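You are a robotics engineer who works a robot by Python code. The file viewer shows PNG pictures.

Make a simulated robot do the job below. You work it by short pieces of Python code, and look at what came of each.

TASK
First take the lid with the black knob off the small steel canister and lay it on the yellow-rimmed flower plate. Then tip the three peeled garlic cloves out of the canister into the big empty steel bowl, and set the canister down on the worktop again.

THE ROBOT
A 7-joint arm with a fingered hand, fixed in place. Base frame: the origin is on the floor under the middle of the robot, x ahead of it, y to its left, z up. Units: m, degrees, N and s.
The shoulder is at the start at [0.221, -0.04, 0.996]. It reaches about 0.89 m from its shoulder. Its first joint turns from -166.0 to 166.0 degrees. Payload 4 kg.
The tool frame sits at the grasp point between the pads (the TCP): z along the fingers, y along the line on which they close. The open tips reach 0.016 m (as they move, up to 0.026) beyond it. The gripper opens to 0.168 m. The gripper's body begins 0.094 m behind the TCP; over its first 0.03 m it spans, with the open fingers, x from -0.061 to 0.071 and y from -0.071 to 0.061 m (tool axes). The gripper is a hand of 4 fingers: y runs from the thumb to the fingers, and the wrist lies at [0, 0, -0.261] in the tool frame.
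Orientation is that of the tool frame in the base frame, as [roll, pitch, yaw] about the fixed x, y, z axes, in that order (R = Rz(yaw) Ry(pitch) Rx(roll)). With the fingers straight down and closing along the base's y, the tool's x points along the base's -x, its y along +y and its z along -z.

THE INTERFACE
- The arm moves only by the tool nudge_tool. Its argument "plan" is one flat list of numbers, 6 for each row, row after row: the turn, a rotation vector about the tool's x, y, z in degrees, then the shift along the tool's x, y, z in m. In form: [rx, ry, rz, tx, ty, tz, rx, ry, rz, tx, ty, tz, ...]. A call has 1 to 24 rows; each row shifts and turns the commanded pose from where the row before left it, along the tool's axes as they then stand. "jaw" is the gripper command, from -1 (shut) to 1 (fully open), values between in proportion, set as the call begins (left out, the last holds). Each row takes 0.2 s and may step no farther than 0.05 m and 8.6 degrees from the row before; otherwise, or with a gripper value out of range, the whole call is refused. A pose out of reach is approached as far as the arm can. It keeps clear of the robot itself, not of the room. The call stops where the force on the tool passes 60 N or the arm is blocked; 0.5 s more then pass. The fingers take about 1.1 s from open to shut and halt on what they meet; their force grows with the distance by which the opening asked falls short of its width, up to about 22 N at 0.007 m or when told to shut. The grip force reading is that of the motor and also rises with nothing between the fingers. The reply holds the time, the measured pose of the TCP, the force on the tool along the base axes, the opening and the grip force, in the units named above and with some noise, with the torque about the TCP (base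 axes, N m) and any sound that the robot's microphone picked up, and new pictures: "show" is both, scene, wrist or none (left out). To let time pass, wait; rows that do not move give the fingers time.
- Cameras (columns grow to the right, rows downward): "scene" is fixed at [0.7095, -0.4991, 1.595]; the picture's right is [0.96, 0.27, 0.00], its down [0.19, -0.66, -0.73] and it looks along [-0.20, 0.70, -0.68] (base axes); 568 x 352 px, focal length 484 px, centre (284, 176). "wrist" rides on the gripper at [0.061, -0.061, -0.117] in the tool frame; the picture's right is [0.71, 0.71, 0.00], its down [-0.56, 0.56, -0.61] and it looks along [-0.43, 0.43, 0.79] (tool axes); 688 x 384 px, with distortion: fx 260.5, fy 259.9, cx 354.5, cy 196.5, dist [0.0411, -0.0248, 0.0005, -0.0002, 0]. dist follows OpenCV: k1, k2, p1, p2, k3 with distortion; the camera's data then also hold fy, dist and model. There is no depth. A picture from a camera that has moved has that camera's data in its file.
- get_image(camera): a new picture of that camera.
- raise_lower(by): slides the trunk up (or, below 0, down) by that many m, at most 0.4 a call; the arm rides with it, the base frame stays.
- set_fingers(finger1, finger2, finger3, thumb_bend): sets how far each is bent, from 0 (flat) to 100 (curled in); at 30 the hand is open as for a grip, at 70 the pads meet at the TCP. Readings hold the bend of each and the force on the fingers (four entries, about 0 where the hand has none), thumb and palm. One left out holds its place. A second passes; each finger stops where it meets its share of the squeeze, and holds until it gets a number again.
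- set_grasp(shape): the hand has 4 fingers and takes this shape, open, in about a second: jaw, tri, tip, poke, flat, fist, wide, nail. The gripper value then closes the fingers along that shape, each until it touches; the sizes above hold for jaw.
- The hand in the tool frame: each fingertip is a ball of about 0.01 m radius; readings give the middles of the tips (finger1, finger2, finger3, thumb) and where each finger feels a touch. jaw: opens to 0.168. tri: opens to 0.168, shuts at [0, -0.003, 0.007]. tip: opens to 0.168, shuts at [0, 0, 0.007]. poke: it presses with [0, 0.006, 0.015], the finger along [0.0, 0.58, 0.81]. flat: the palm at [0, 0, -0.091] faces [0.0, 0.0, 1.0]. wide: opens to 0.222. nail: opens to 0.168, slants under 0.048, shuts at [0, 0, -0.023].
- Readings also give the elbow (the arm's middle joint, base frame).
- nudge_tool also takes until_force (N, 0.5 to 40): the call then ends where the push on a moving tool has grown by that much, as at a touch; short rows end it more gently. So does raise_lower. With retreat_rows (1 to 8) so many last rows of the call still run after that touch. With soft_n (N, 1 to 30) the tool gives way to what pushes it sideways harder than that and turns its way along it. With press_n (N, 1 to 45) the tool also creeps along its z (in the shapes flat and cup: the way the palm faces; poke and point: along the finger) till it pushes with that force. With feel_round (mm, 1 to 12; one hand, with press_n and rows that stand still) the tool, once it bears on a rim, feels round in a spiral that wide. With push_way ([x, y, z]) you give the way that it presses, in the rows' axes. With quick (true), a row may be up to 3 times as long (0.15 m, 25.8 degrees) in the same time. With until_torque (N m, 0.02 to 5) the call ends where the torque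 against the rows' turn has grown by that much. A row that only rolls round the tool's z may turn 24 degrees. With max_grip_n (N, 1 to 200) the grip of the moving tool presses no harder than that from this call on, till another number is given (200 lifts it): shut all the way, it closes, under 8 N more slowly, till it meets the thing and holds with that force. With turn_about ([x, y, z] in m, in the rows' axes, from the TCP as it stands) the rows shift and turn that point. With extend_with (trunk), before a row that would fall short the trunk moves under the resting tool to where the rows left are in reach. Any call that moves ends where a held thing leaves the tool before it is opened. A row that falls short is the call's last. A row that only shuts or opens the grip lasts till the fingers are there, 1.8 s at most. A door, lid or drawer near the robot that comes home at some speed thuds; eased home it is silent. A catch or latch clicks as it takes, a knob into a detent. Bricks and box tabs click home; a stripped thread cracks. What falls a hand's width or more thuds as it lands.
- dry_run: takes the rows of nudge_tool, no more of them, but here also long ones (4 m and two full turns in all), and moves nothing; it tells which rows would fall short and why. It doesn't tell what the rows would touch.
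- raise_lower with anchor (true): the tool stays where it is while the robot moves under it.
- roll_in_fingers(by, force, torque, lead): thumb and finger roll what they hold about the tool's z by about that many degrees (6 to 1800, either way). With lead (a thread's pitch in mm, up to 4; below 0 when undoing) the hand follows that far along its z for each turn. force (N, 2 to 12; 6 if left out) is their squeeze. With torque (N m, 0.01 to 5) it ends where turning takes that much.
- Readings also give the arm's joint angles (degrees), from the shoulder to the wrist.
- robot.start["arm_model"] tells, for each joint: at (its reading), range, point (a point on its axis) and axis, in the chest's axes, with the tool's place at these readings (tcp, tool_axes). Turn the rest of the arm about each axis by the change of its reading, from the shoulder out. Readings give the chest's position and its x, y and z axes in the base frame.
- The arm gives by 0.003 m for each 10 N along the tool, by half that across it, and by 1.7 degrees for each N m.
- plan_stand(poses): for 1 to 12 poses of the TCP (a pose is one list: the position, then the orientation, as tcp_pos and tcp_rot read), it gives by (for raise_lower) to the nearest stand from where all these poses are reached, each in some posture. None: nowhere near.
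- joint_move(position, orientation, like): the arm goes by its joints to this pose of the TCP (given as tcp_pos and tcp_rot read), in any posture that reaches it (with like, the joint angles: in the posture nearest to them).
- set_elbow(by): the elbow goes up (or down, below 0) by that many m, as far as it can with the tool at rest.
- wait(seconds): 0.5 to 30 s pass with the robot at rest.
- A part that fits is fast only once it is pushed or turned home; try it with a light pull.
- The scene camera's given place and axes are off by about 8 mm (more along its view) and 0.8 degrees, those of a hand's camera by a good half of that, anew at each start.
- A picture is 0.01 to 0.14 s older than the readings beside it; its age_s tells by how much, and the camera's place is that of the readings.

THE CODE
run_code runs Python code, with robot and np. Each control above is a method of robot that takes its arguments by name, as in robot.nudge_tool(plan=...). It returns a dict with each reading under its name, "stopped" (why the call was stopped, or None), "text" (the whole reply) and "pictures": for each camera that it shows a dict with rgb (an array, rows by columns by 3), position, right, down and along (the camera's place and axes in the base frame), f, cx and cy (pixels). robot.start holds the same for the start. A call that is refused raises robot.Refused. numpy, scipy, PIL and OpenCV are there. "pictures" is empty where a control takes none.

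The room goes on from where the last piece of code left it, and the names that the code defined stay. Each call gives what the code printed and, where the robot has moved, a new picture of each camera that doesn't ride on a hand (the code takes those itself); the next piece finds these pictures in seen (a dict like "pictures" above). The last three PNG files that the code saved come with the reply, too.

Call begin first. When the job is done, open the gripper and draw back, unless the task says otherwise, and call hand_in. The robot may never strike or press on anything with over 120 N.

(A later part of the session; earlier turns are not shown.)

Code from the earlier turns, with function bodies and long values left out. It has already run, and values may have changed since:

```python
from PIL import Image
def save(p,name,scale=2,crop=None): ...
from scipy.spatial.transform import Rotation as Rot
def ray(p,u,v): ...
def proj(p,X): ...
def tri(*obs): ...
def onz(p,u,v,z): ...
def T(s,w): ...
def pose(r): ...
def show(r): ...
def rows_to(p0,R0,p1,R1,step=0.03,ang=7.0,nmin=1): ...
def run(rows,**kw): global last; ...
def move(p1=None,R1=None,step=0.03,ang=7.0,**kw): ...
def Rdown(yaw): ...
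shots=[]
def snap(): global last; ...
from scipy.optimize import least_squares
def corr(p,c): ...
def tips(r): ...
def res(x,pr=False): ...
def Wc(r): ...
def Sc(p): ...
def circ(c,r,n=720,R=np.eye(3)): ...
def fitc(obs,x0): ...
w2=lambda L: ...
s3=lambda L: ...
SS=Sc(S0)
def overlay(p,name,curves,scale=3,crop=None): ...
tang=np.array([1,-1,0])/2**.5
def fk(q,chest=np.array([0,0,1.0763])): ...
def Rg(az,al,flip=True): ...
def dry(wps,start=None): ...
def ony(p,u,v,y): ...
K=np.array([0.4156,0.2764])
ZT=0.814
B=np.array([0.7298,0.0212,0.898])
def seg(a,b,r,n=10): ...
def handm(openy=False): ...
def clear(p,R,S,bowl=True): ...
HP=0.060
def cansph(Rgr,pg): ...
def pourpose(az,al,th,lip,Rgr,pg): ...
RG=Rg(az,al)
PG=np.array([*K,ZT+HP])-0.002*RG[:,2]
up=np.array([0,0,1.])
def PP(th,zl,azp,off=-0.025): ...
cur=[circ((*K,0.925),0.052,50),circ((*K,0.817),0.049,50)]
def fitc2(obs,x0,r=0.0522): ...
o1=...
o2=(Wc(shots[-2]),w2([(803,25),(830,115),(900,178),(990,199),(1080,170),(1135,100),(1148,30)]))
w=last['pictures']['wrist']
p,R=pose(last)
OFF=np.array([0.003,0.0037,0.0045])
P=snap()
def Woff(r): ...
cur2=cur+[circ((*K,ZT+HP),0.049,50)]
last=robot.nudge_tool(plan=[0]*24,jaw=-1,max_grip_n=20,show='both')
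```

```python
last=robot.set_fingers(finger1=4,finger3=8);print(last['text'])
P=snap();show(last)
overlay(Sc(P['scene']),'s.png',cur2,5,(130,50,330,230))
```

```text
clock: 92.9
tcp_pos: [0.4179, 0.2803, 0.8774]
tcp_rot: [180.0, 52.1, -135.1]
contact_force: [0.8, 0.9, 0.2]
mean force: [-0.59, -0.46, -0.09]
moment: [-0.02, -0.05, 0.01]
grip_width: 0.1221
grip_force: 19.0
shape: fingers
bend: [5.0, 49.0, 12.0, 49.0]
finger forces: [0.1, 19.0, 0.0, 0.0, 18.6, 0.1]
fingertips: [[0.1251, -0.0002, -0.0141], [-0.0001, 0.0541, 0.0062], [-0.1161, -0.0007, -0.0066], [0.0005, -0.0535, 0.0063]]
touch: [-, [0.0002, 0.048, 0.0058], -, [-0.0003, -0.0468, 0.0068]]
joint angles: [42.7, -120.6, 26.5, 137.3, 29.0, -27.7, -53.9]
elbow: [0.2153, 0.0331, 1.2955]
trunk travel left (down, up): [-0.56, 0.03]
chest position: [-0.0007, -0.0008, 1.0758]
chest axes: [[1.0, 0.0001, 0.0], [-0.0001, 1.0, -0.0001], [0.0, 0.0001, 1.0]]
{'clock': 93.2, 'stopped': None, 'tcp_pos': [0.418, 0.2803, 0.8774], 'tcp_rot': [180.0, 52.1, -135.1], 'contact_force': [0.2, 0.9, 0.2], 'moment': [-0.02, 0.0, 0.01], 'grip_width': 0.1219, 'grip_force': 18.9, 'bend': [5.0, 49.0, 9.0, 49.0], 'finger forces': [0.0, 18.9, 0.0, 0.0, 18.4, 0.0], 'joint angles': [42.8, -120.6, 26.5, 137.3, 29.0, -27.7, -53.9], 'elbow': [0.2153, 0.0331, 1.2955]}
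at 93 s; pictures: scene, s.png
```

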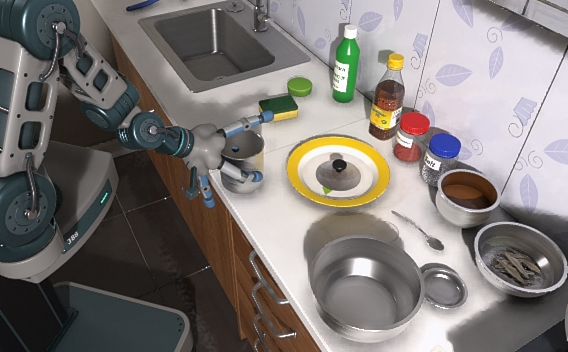

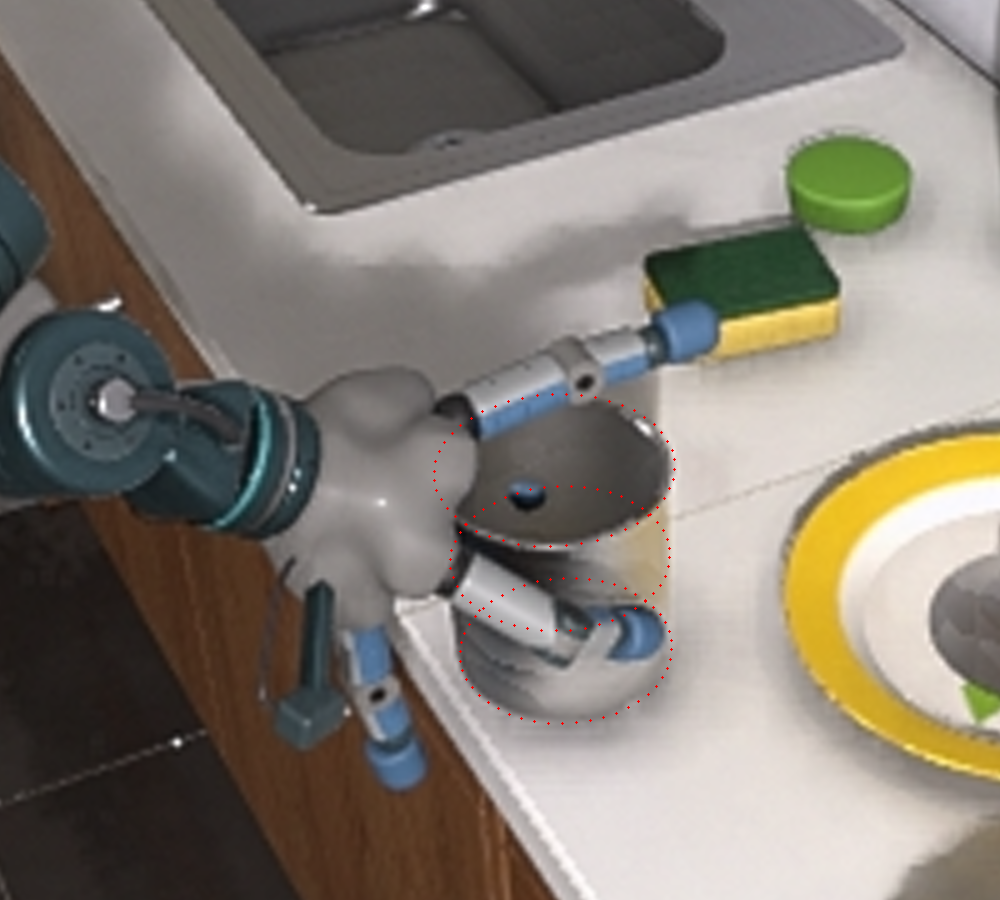

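```python
PG2,RG2=pose(last);Wg=last['pictures']['wrist']
move(PG2+0.03*up,RG,step=0.005)
last=robot.wait(seconds=1.0);print(last['text'])
P=snap()
a=np.asarray(Wg['rgb']);b=np.asarray(P['wrist']['rgb'])
Image.fromarray(np.vstack([a,b]).astype(np.uint8)).resize((1032,1152)).save('w.png')
overlay(Sc(P['scene']),'s.png',[c+0.03*up for c in cur2],5,(130,50,330,230))
```

```text
err [0.0013 0.0019 0.0022] 0.12
clock: 96.0
tcp_pos: [0.4194, 0.2823, 0.9094]
tcp_rot: [180.0, 52.1, -135.1]
contact_force: [-0.2, -0.7, -1.6]
mean force: [-0.1, -0.24, -1.6]
moment: [0.02, -0.01, -0.02]
grip_width: 0.1219
grip_force: 18.5
shape: fingers
bend: [5.0, 49.0, 9.0, 49.0]
finger forces: [0.1, 18.9, 0.0, 0.0, 18.9, 0.0]
fingertips: [[0.1243, -0.0008, -0.0139], [-0.0001, 0.0541, 0.0062], [-0.1189, 0.0013, -0.0092], [-0.0005, -0.0527, 0.0068]]
touch: [-, [-0.0001, 0.0479, 0.0057], -, [-0.0003, -0.0474, 0.0069]]
joint angles: [41.7, -119.6, 19.1, 138.3, 27.6, -22.1, -57.2]
elbow: [0.2115, 0.0066, 1.3101]
trunk travel left (down, up): [-0.56, 0.03]
chest position: [-0.0006, -0.0008, 1.0758]
chest axes: [[1.0, 0.0, -0.0001], [0.0, 1.0, -0.0001], [0.0001, 0.0001, 1.0]]
at 96 s; pictures: scene, w.png, s.png
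```

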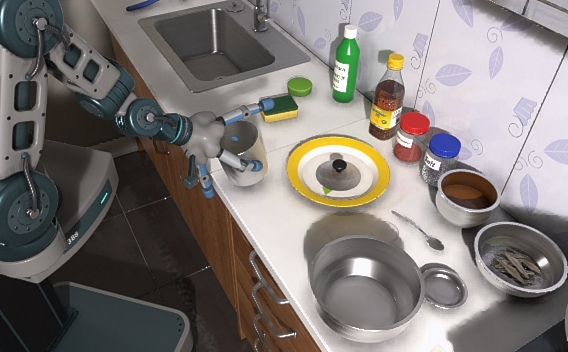

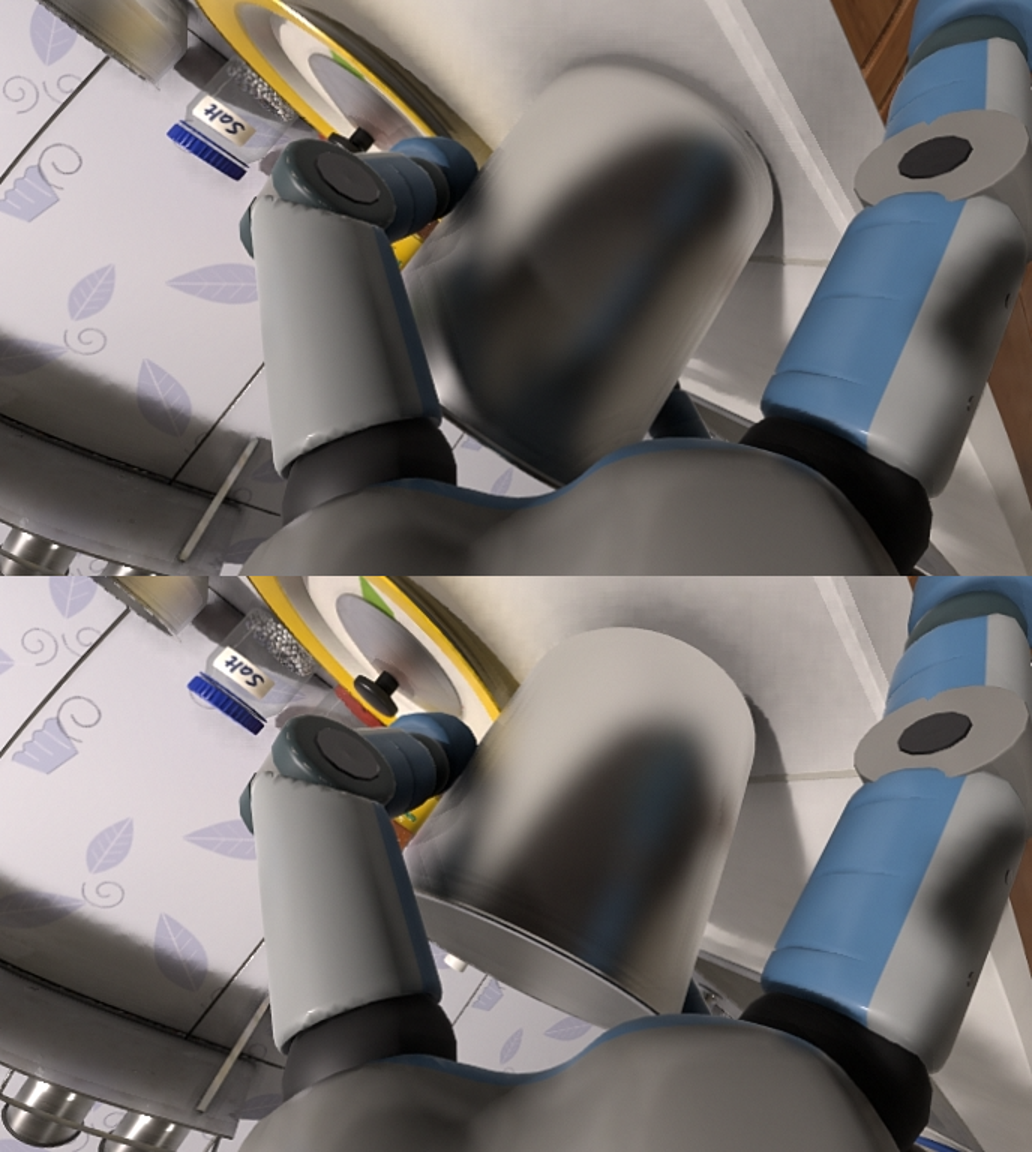

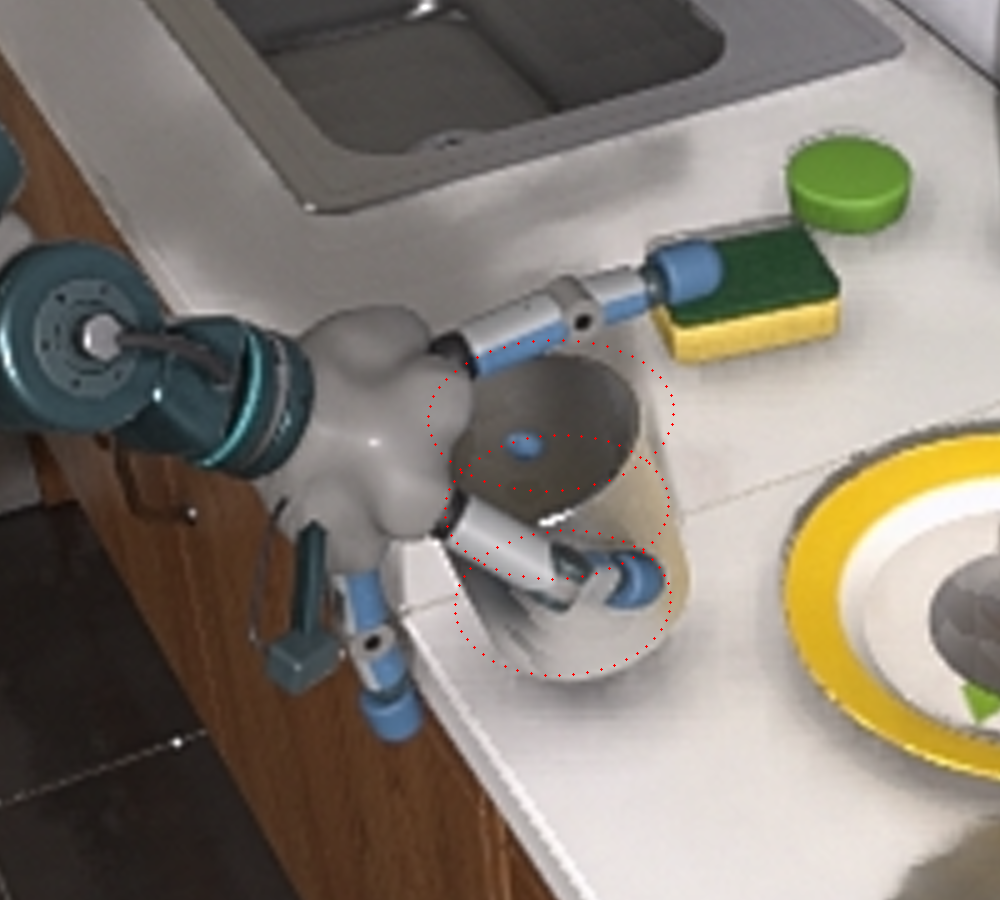

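```python
p,_=pose(last)
move(p+0.005*up,Rg(45,56),step=0.005,ang=2.5)
last=robot.wait(seconds=1.0)
P=snap();show(last)
def cancurves(r,tilt,off=OFF):
    p,R=pose(r);pin=p+0.0062*R[:,2]-off
    pin0=PG2+0.0062*RG2[:,2]-OFF
    Rt=Rot.from_rotvec(tang*np.radians(tilt)).as_matrix()
    return [pin+(c-pin0)@Rt.T for c in cur2]
overlay(Woff(last),'w.png',cancurves(last,12),2);overlay(Sc(P['scene']),'s.png',cancurves(last,12),5,(130,50,330,230))
print(PG2+0.0062*RG2[:,2]-OFF-np.r_[K,ZT])
```

```text
err [-0.0012 -0.0026  0.    ] 0.14
{'clock': 99.5, 'stopped': None, 'tcp_pos': [0.4182, 0.2796, 0.9142], 'tcp_rot': [-179.9, 34.0, -135.1], 'contact_force': [0.0, 0.2, -1.4], 'moment': [0.01, -0.02, 0.02], 'grip_width': 0.1219, 'grip_force': 18.8, 'bend': [5.0, 49.0, 9.0, 49.0], 'finger forces': [0.0, 18.8, 0.0, 0.0, 18.7, 0.1], 'joint angles': [34.9, -104.9, 11.5, 128.6, 13.9, 8.4, -70.8], 'elbow': [0.2255, -0.0128, 1.3266]}
[0.0029 0.0037 0.0551]
at 100 s; pictures: scene, w.png, s.png
```

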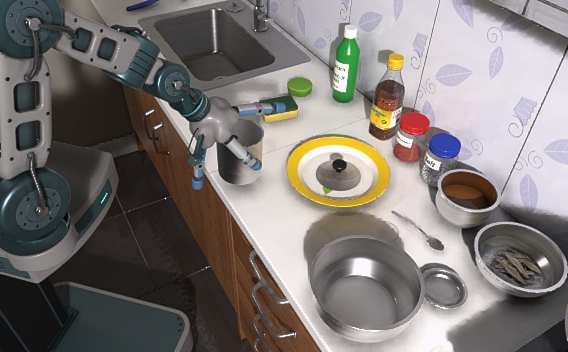

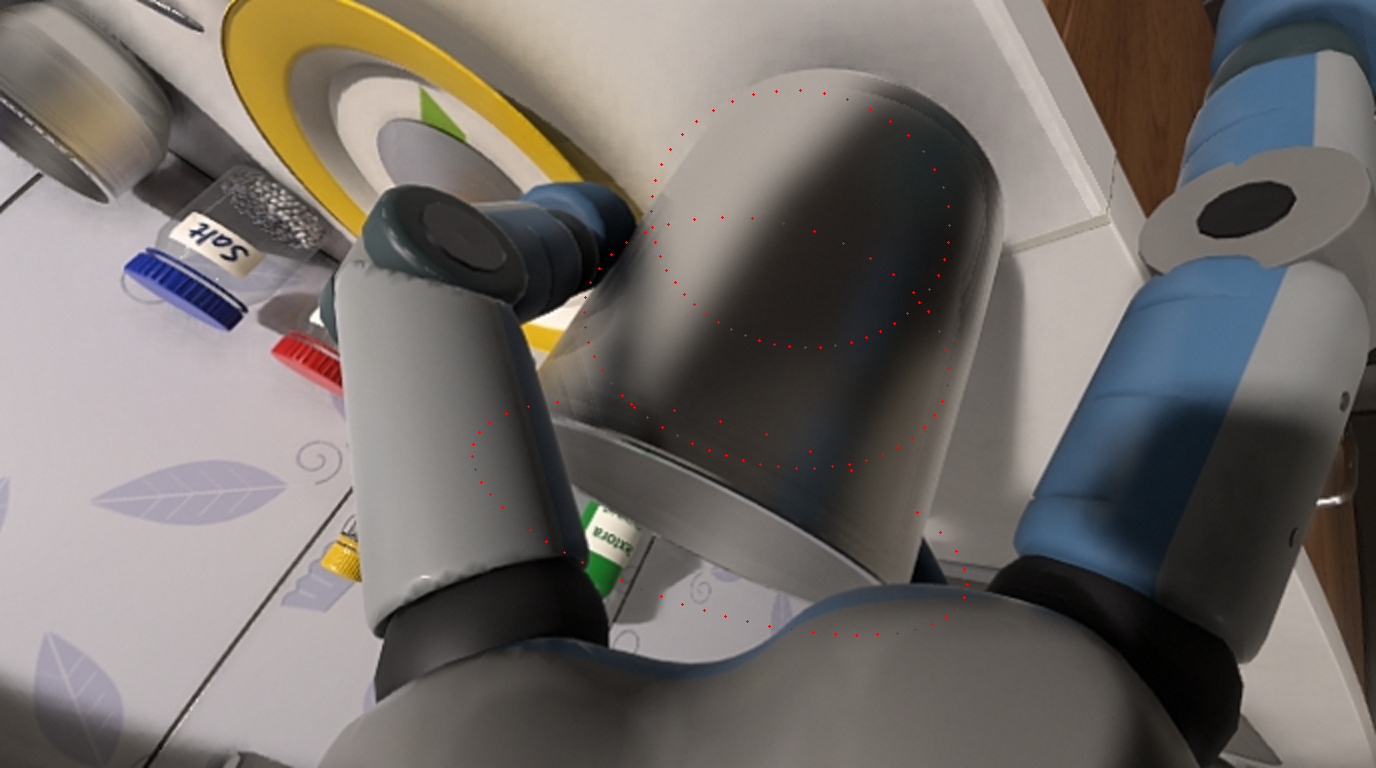

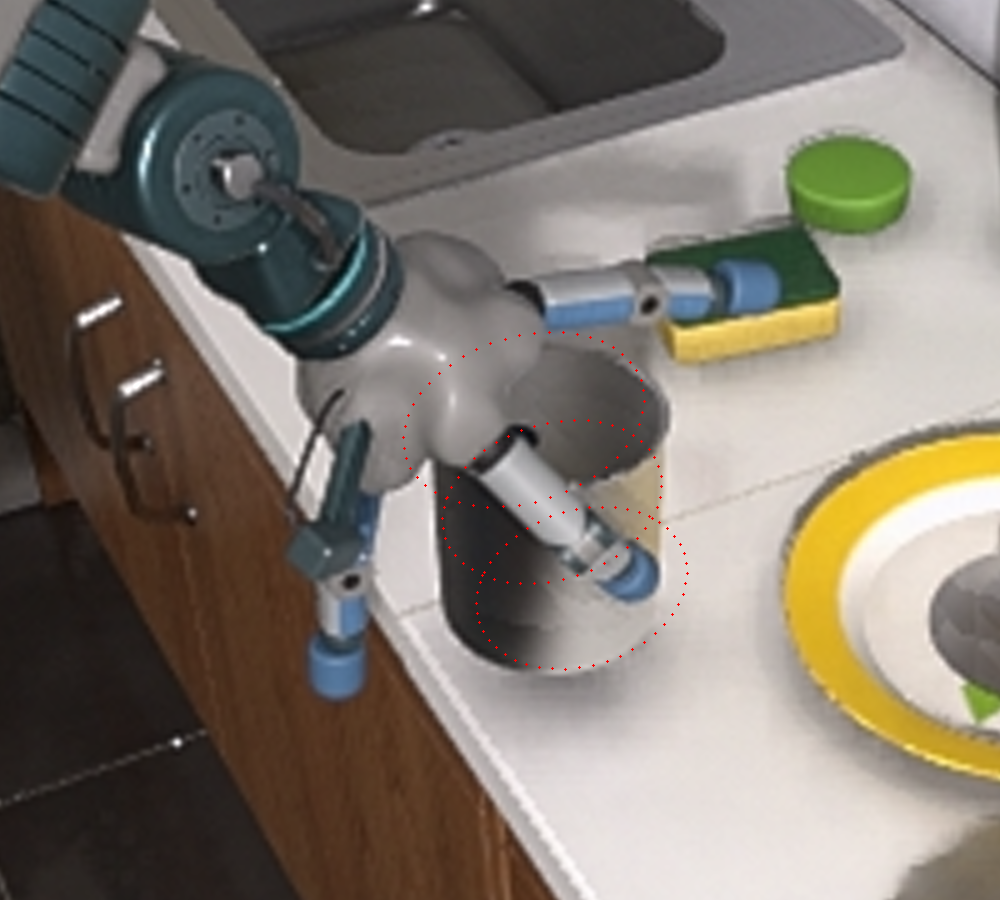

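```python
R56=Rg(45,56)
move([0.4235,0.2845,0.900],R56,step=0.004)
move([0.4235,0.2845,0.870],R56,step=0.002,until_force=2.5)
last=robot.wait(seconds=0.6);print(last['mean force'])
P=snap();show(last)
overlay(Woff(last),'w.png',cancurves(last,0),2);overlay(Sc(P['scene']),'s.png',cancurves(last,0),5,(130,50,330,230))
```

```text
err [ 0.0004  0.0008 -0.0005] 0.14
STOPPED clock: 103.2
tcp_pos: [0.423, 0.2861, 0.8862]
tcp_rot: [-179.9, 33.8, -134.6]
contact_force: [0.3, -0.3, -0.1]
moment: [0.0, -0.01, -0.01]
grip_width: 0.1219
grip_force: 19.1
shape: fingers
bend: [5.0, 49.0, 9.0, 49.0]
finger forces: [0.0, 18.8, 0.0, 0.0, 19.0, 0.0]
fingertips: [[0.1243, -0.0008, -0.0139], [-0.0001, 0.0541, 0.0062], [-0.1189, 0.0013, -0.0092], [-0.0005, -0.0527, 0.0068]]
touch: [-, [-0.0002, 0.0478, 0.0059], -, [0.0003, -0.0472, 0.007]]
joint angles: [34.1, -103.2, 16.9, 128.8, 13.1, 2.7, -70.6]
elbow: [0.2372, 0.0078, 1.316]
joints allow a turn about the tool's z of: [250.0, -100.0]
trunk travel left (down, up): [-0.56, 0.03]
chest position: [-0.0007, -0.0008, 1.0758]
chest axes: [[1.0, 0.0, 0.0], [0.0, 1.0, -0.0001], [0.0, 0.0001, 1.0]]
stopped in row 10: the force on the tool changed by as much as was asked; the commanded pose now lies on the row's line, as far along as the tool got
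err [-0.0005  0.0016  0.0162] 0.41
[-0.33, -0.42, -0.3]
{'clock': 104.0, 'stopped': None, 'tcp_pos': [0.423, 0.2861, 0.8862], 'tcp_rot': [-179.9, 33.9, -134.6], 'contact_force': [-0.2, -0.2, -0.1], 'moment': [0.04, -0.03, 0.01], 'grip_width': 0.1219, 'grip_force': 18.3, 'bend': [5.0, 49.0, 9.0, 49.0], 'finger forces': [0.0, 18.8, 0.1, 0.0, 19.0, 0.0], 'joint angles': [34.1, -103.2, 16.9, 128.8, 13.1, 2.7, -70.6], 'elbow': [0.2372, 0.0078, 1.316]}
at 104 s; pictures: scene, w.png, s.png
```

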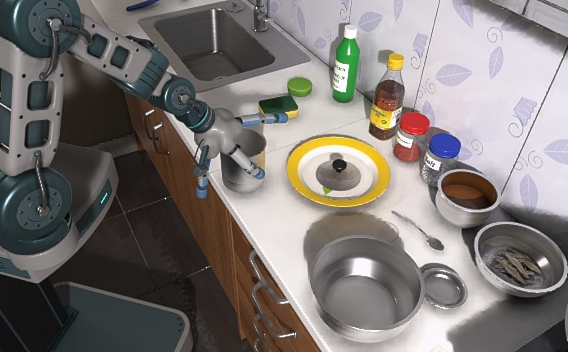

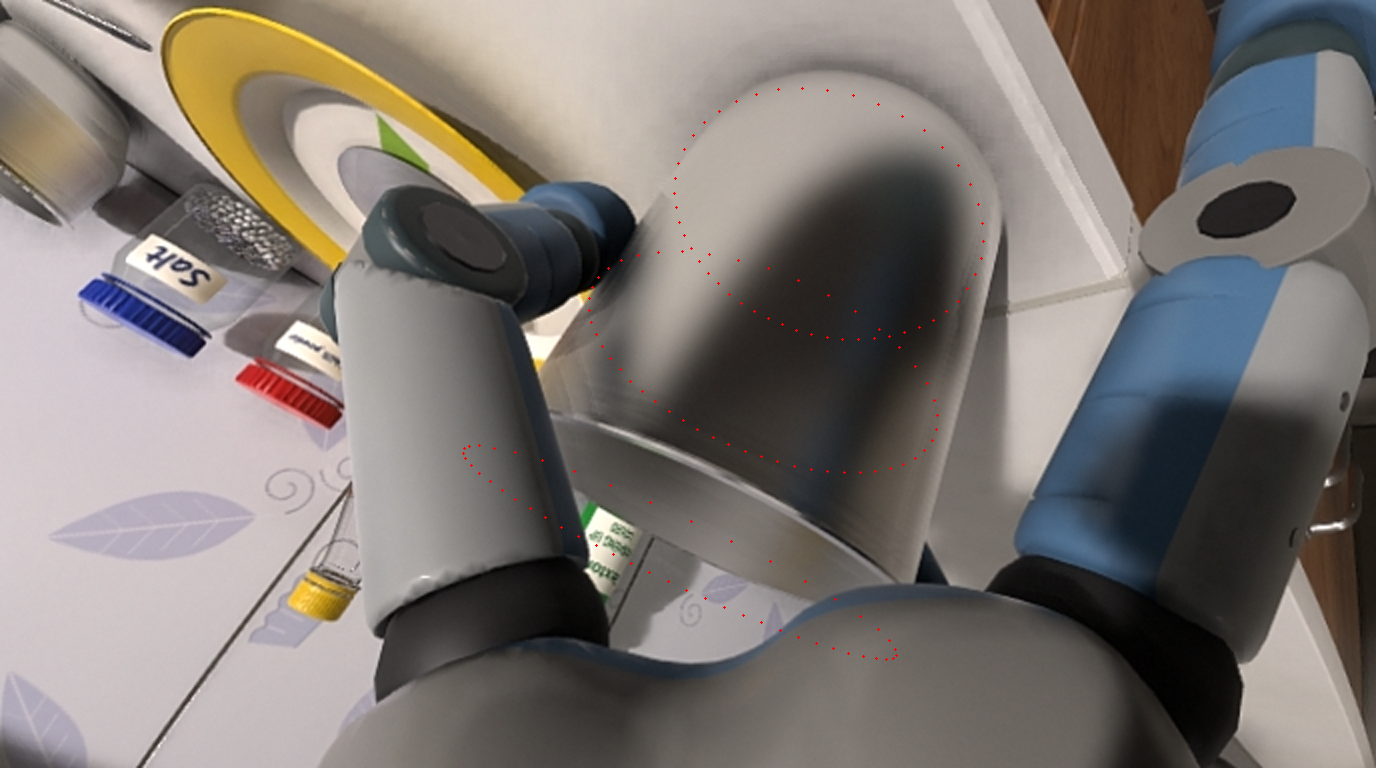

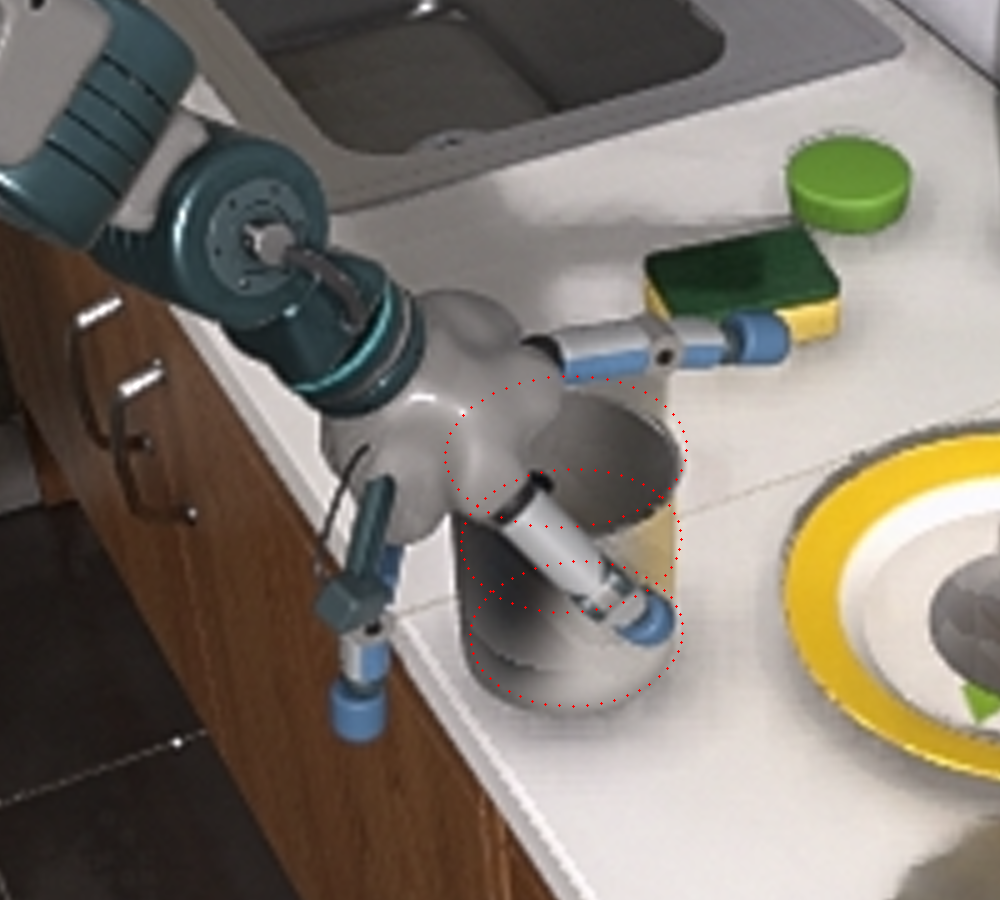

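```python
p,_=pose(last)
move(p-0.0015*up,R56,step=0.0008,until_force=4)
last=robot.wait(seconds=0.5);print(last['mean force'])
last=robot.set_fingers(finger2=44,thumb_bend=44);show(last)
last=robot.set_fingers(finger2=30,thumb_bend=30);show(last)
p,_=pose(last)
move(p+0.16*up,R56,step=0.015)
P=snap();show(last)
overlay(Sc(P['scene']),'s.png',cur,5,(130,50,330,230));save(P['wrist'],'w.png',2)
```

```text
err [-0.0002 -0.0001  0.001 ] 0.27
[-0.62, -0.79, 1.56]
{'clock': 106.2, 'stopped': None, 'tcp_pos': [0.4233, 0.2847, 0.8835], 'tcp_rot': [-179.9, 33.9, -135.2], 'contact_force': [-0.6, -0.2, -0.1], 'moment': [0.03, -0.02, 0.01], 'grip_width': 0.1276, 'grip_force': 0.1, 'bend': [4.0, 44.0, 8.0, 44.0], 'finger forces': [0.1, 0.1, 0.0, 0.0, 0.0, 0.0], 'joint angles': [33.9, -103.4, 17.2, 128.8, 13.5, 2.6, -69.8], 'elbow': [0.2363, 0.0141, 1.316]}
{'clock': 107.5, 'stopped': None, 'tcp_pos': [0.4233, 0.2847, 0.8835], 'tcp_rot': [-179.9, 33.9, -135.2], 'contact_force': [0.2, -0.4, -0.6], 'moment': [0.02, -0.01, -0.02], 'grip_width': 0.1408, 'grip_force': 0.0, 'bend': [4.0, 39.0, 7.0, 31.0], 'finger forces': [0.0, 0.0, 0.0, 0.1, 0.0, 0.1], 'joint angles': [34.0, -103.4, 17.2, 128.8, 13.5, 2.6, -69.8], 'elbow': [0.2363, 0.0141, 1.316]}
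err [-0.0012 -0.0009  0.0003] 0.38
{'clock': 110.6, 'stopped': None, 'tcp_pos': [0.4216, 0.2841, 1.0438], 'tcp_rot': [179.7, 34.0, -134.9], 'contact_force': [0.3, -0.4, 0.0], 'moment': [-0.01, -0.04, -0.06], 'grip_width': 0.1428, 'grip_force': 0.0, 'bend': [4.0, 30.0, 7.0, 30.0], 'finger forces': [0.1, 0.0, 0.0, 0.1, 0.0, 0.0], 'joint angles': [31.1, -101.3, -4.3, 117.9, 16.3, 33.8, -78.1], 'elbow': [0.2081, -0.0712, 1.3404]}
at 111 s; pictures: scene, s.png, w.png
```

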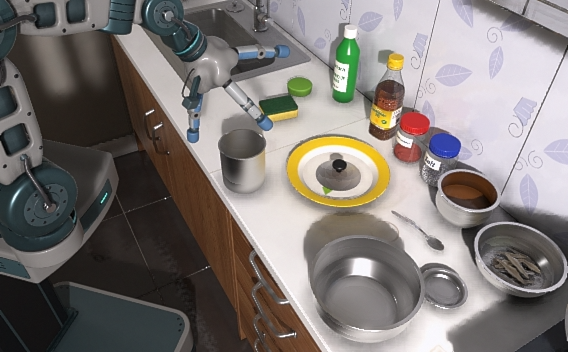

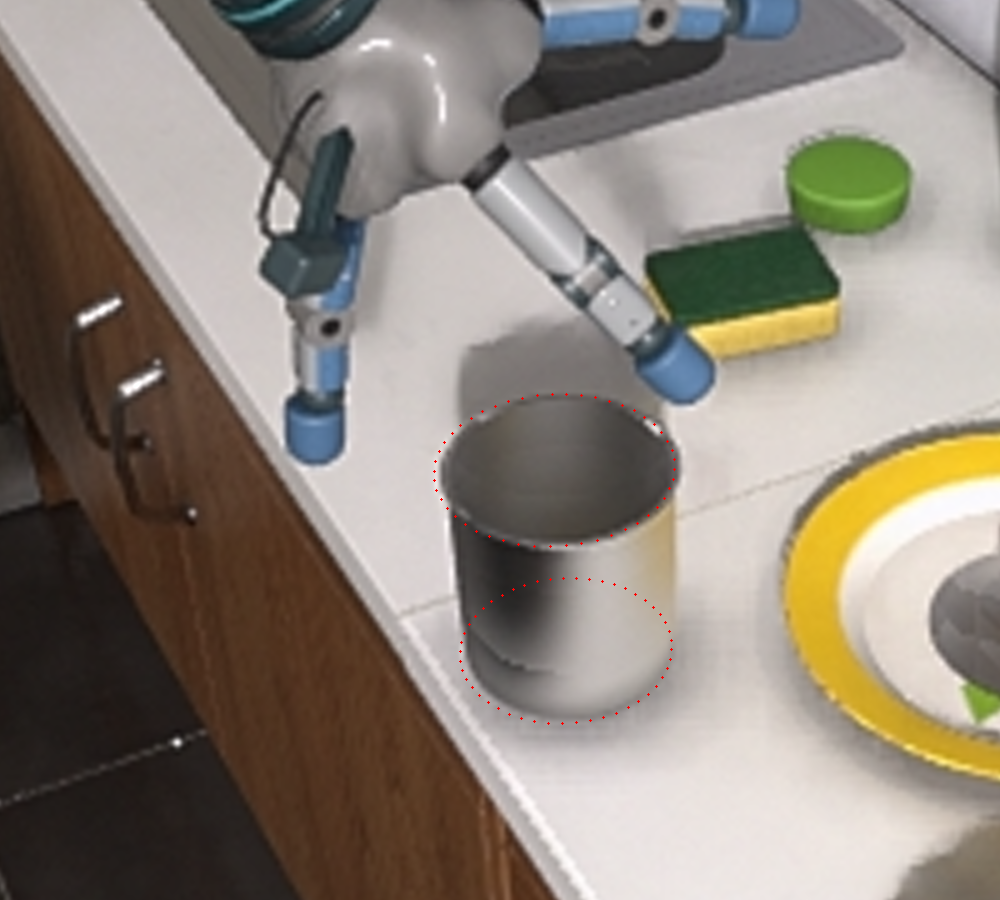

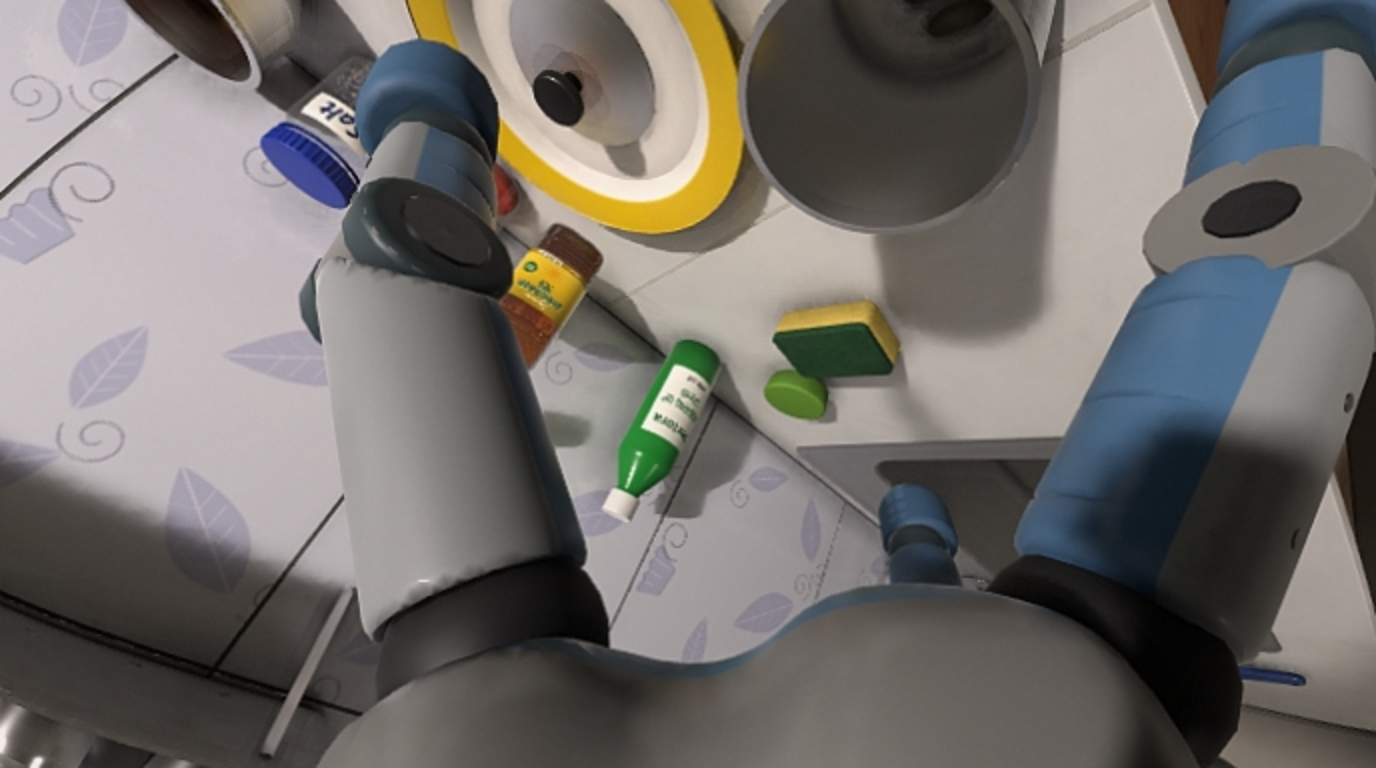

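```python
last=robot.set_grasp(shape='jaw')
move((0.435,0.295,1.09),Rdown(20),step=0.02,ang=5)
move((0.435,0.295,1.09),Rdown(-95),step=0.02,ang=8)
P=snap();show(last);save(P['wrist'],'w.png',2)
def hand4(r):
    S={};kr=0.075+(r-0.058)*0.22
    for nm,d in (('f1',(1,0)),('f2',(0,1)),('f3',(-1,0)),('th',(0,-1))):
        d=np.array(d,float)
        S[nm]=seg((*(d*.042),-.097),(*(d*kr),-.047),.016)+seg((*(d*kr),-.047),(*(d*r),.007),.013)
    S={k:np.array(v) for k,v in S.items()}
    h=handm()
    for k in ('body','wrist','cam'):S[k]=h[k]
    return S
def ev(e): return np.array([np.cos(np.radians(e)),np.sin(np.radians(e)),0])
def R4(e,b):  # b: lean, + = fingers point back toward robot
    ax=np.cross(up,ev(e))
    return Rot.from_rotvec(ax*np.radians(b)).as_matrix()@Rdown(e-135)
BE=20;EG=40
print(R4(EG,BE))
```

```text
err [ 0.0012 -0.0008  0.0011] 0.37
err [0.0001 0.0001 0.0001] 0.33
{'clock': 117.6, 'stopped': None, 'tcp_pos': [0.435, 0.2954, 1.0899], 'tcp_rot': [-179.8, 0.1, 85.2], 'contact_force': [-1.0, 0.8, 0.1], 'moment': [-0.03, 0.04, 0.0], 'grip_width': 0.1674, 'grip_force': 0.1, 'bend': [30.0, 30.0, 30.0, 30.0], 'finger forces': [0.0, 0.2, 0.0, 0.0, 0.1, 0.0], 'joint angles': [1.8, -67.4, 18.1, 72.0, 63.4, 90.1, 6.9], 'elbow': [0.2743, 0.0993, 1.3142]}
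[[ 0.0545  0.9635 -0.262 ]
 [ 0.9688 -0.1146 -0.2198]
 [-0.2418 -0.2418 -0.9397]]
at 118 s; pictures: scene, w.png
```

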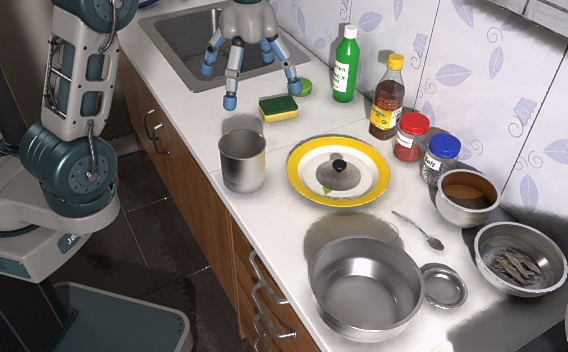

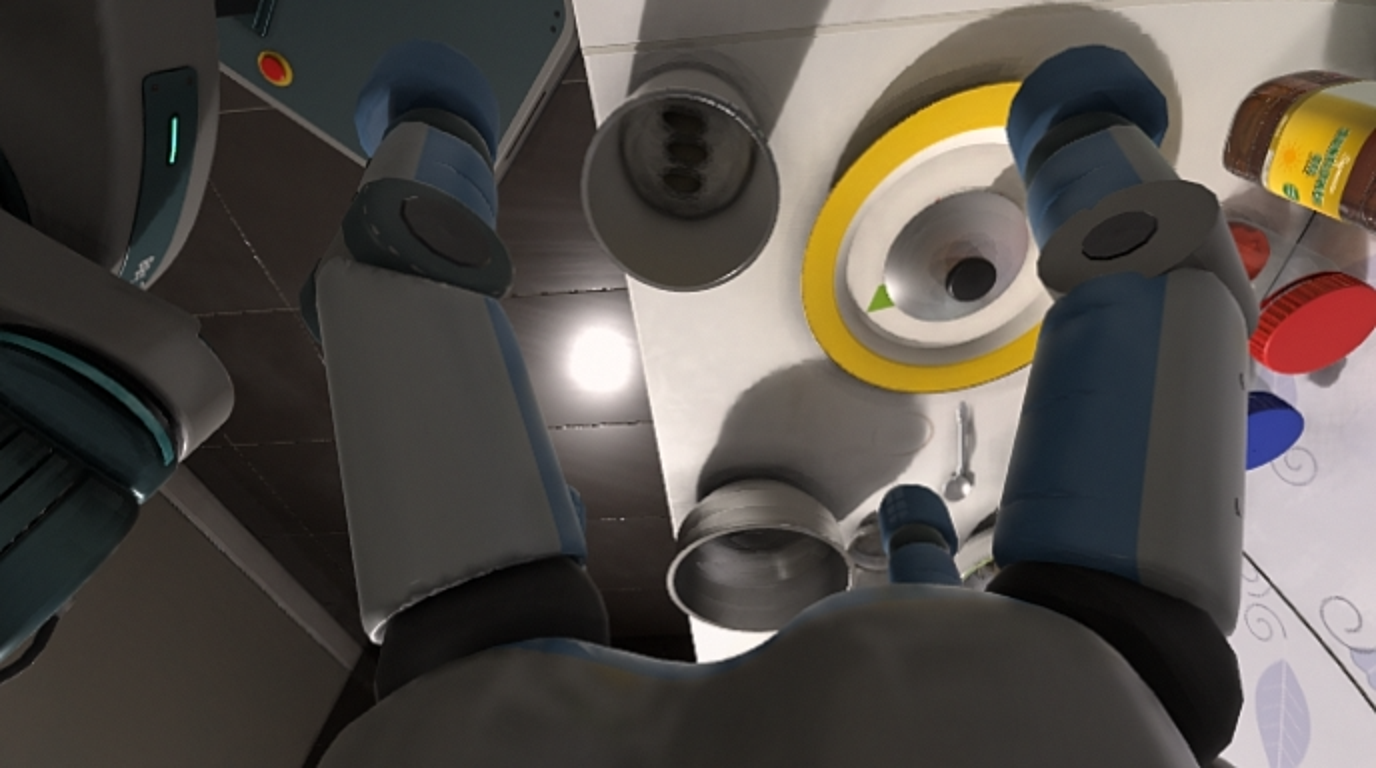

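```python
oS=(SS,np.array([(438,470),(681,465),(560,394),(560,549)])/5-.4+[130,50])
oW=(Wc(last),w2([(582,190),(781,190),(678,87),(682,292),(610,262),(752,262)]))
print(fitc2([oS,oW],[*K,.925]),fitc2([oW],[*K,.925]))
x,_=fitc2([oS,oW],[*K,.925]);K=x[:2].copy()
D=0.031
R4g=R4(EG,BE);P4=np.array([*K,0.925-D])-0.0065*R4g[:,2]
C=cansph(R4g,P4)
for r in (0.094,0.085):
    print(r,{k:round(float((np.linalg.norm(v[:,None,:3]-C[None,:,:3],axis=2)-v[:,None,3]-.003).min()),3) for k,v in hand4(r).items()},{k:v[0] for k,v in clear(P4,R4g,hand4(r)).items()})
S4=hand4(0.057);S4['can']=C
lip4=R4g.T@(np.array([*K,0.925])-0.052*ev(EG)-P4)
def P4p(th,zl,e,off=0.02):
    R=R4(e,BE-th);return np.r_[B[:2],zl]+off*ev(e)-R@lip4,R
for th in [40,50,60,70,80,90,100,110,120,130,140]:
    for zl in np.arange(0.86,1.1,0.003):
        p,R=P4p(th,zl,10);c=clear(p,R,S4)
        if min(min(v) for v in c.values())>=0.022: print(th,round(zl,3),p,min(c,key=lambda k:min(c[k])),p-0.261*R[:,2]);break
```

```text
(array([0.417 , 0.2762, 0.9249]), array([0.3, 0.6, 0.1, 0.3, 0.4, 0.3, 0.4, 0. , 1.1, 0.6])) (array([0.4168, 0.2763, 0.9256]), array([0.6, 0.3, 0.1, 0.1, 0.9, 0.6]))
0.094 {'f1': 0.021, 'f2': 0.021, 'f3': 0.018, 'th': 0.018, 'body': 0.046, 'wrist': 0.131, 'cam': 0.077} {'f1': 0.044, 'f2': 0.044, 'f3': 0.09, 'th': 0.089, 'body': 0.155, 'wrist': 0.243, 'cam': 0.179}
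0.085 {'f1': 0.018, 'f2': 0.018, 'f3': 0.012, 'th': 0.012, 'body': 0.046, 'wrist': 0.131, 'cam': 0.077} {'f1': 0.046, 'f2': 0.046, 'f3': 0.087, 'th': 0.087, 'body': 0.155, 'wrist': 0.243, 'cam': 0.179}
40 1.004 [0.8062 0.0347 1.0198] can [0.7182 0.0192 1.265 ]
50 0.992 [0.8026 0.034  1.0175] can [0.6741 0.0114 1.2436]
60 0.971 [0.7974 0.0331 1.0055] can [0.6322 0.004  1.2055]
70 0.953 [0.7908 0.032  0.9954] can [ 0.5939 -0.0028  1.1632]
80 0.935 [0.7829 0.0306 0.9841] can [ 0.5603 -0.0087  1.1146]
90 0.923 [0.774  0.029  0.9772] can [ 0.5325 -0.0136  1.0665]
100 0.908 [0.7644 0.0273 0.9657] can [ 0.5112 -0.0173  1.011 ]
110 0.926 [0.7543 0.0255 0.9855] body [ 0.4972 -0.0198  0.9855]
120 0.944 [0.744  0.0237 1.0034] body [ 0.4909 -0.0209  0.9581]
130 0.965 [0.734  0.0219 1.0225] body [ 0.4924 -0.0207  0.9333]
140 0.983 [0.7243 0.0202 1.0369] body [ 0.5017 -0.019   0.9064]
at 118 s; pictures: none, as the robot has not moved
```

```python
pour=[(50,1.03),(70,0.975),(80,0.952),(90,0.938),(100,0.93),(110,0.936),(120,0.954),(130,0.974),(140,0.992)]
for e in (20,10,0):
    w=[(P4+0.12*up,R4g),(P4,R4g),(P4+0.16*up,R4g),(np.array([0.60,0.15,1.07]),R4(25,0))]+[P4p(*a,e) for a in pour]
    print(e,dry(w).split('\n')[0])
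move(P4+0.10*up,R4g,step=0.015,ang=4)
P=snap();show(last)
cur=[circ((*K,0.925),0.052,50),circ((*K,0.817),0.049,50)]
overlay(Wc(last),'w.png',cur,2);overlay(Sc(P['scene']),'s.png',cur+[tips(last)],5,(150,30,350,210))
```

```text
20 every row is in reach
10 every row is in reach
0 every row is in reach
err [-0.0005  0.0004 -0.0031] 0.14
{'clock': 119.8, 'stopped': None, 'tcp_pos': [0.4184, 0.278, 0.9969], 'tcp_rot': [-165.7, 13.9, 86.6], 'contact_force': [-0.8, -1.0, -0.4], 'moment': [-0.02, -0.05, 0.02], 'grip_width': 0.1674, 'grip_force': 0.0, 'bend': [30.0, 30.0, 30.0, 30.0], 'finger forces': [0.1, 0.1, 0.0, 0.1, 0.1, 0.1], 'joint angles': [3.7, -65.5, 35.0, 69.6, 61.6, 98.2, 4.3], 'elbow': [0.3118, 0.1481, 1.2735]}
at 120 s; pictures: scene, w.png, s.png
```

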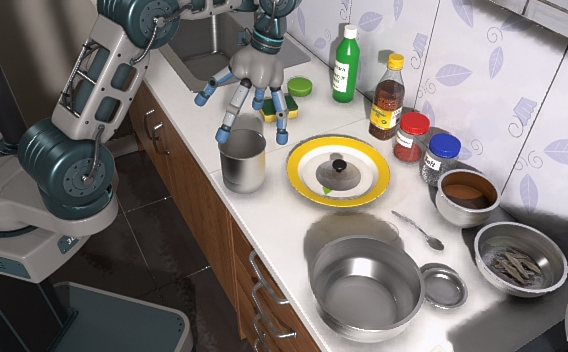

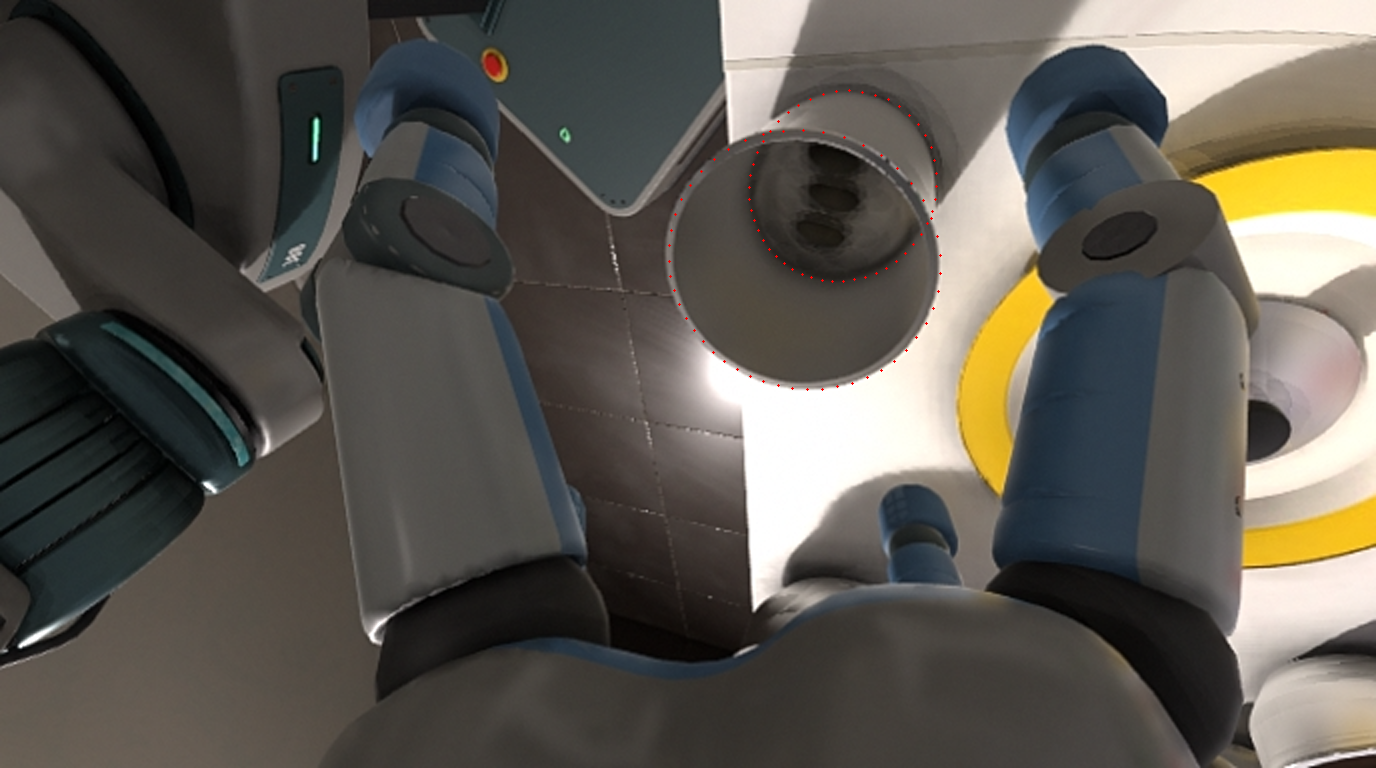

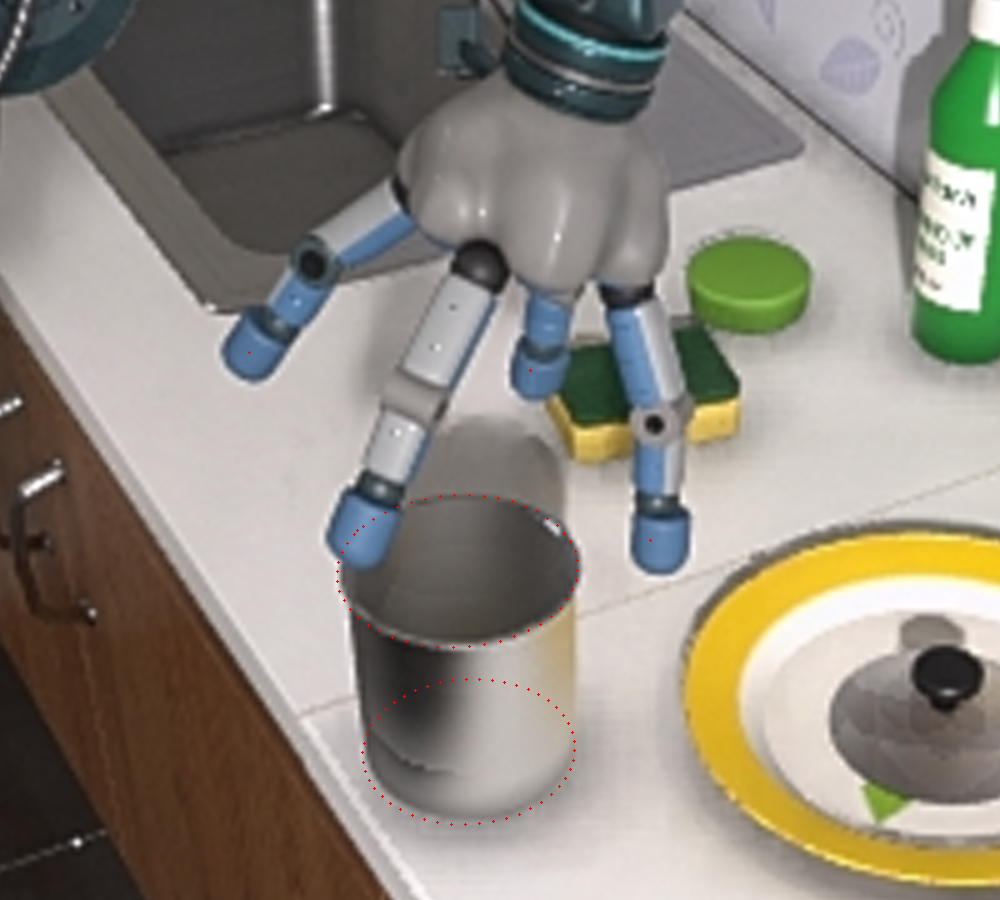

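```python
move(P4,R4g,step=0.006,until_force=3)
last=robot.nudge_tool(plan=[0]*6,jaw=0.38);show(last)
P=snap();save(P['wrist'],'w0.png',2)
last=robot.nudge_tool(plan=[0]*18,jaw=-1,max_grip_n=5,show='both');print(last['text'])
overlay(Wc(last),'w.png',cur,2);overlay(Sc(last['pictures']['scene']),'s.png',cur,5,(150,30,350,210))
```

```text
err [-0.0004 -0.0011  0.0018] 0.45
{'clock': 126.2, 'stopped': None, 'tcp_pos': [0.4184, 0.2764, 0.9019], 'tcp_rot': [-165.3, 14.1, 87.2], 'contact_force': [-0.7, -0.3, -1.0], 'moment': [-0.01, -0.02, 0.01], 'grip_width': 0.1175, 'grip_force': 0.1, 'bend': [43.0, 42.0, 43.0, 42.0], 'finger forces': [0.0, 0.0, 0.1, 0.0, 0.1, 0.0], 'joint angles': [24.8, -88.7, 60.2, 45.1, 67.9, 98.7, -0.6], 'elbow': [0.3211, 0.1507, 1.1745]}
clock: 128.2
tcp_pos: [0.4187, 0.2792, 0.9014]
tcp_rot: [-165.4, 14.0, 87.2]
contact_force: [0.2, 0.0, -0.4]
mean force: [0.17, 0.24, 0.09]
moment: [0.06, -0.04, 0.0]
grip_width: 0.0993
grip_force: 4.9
shape: jaw
bend: [46.0, 47.0, 47.0, 45.0]
finger forces: [4.3, 3.8, 4.1, 0.0, 4.2, 0.1]
fingertips: [[0.0598, 0.0003, 0.007], [0.0006, 0.0575, 0.0065], [-0.0595, 0.0003, 0.0062], [0.0001, -0.0604, 0.0061]]
touch: [[0.0522, -0.0011, 0.0078], [0.0023, 0.05, 0.008], [-0.0574, -0.0021, -0.0164], [-0.001, -0.0581, -0.0165]]
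joint angles: [24.9, -88.7, 60.4, 44.9, 68.0, 98.6, -0.6]
elbow: [0.3182, 0.1511, 1.1756]
joints allow a turn about the tool's z of: [180.0, -220.0]
trunk travel left (down, up): [-0.56, 0.03]
chest position: [-0.0006, -0.0008, 1.0754]
chest axes: [[1.0, 0.0, -0.0001], [0.0, 1.0, -0.0001], [0.0001, 0.0001, 1.0]]
at 128 s; pictures: scene, w0.png, w.png, s.png
```

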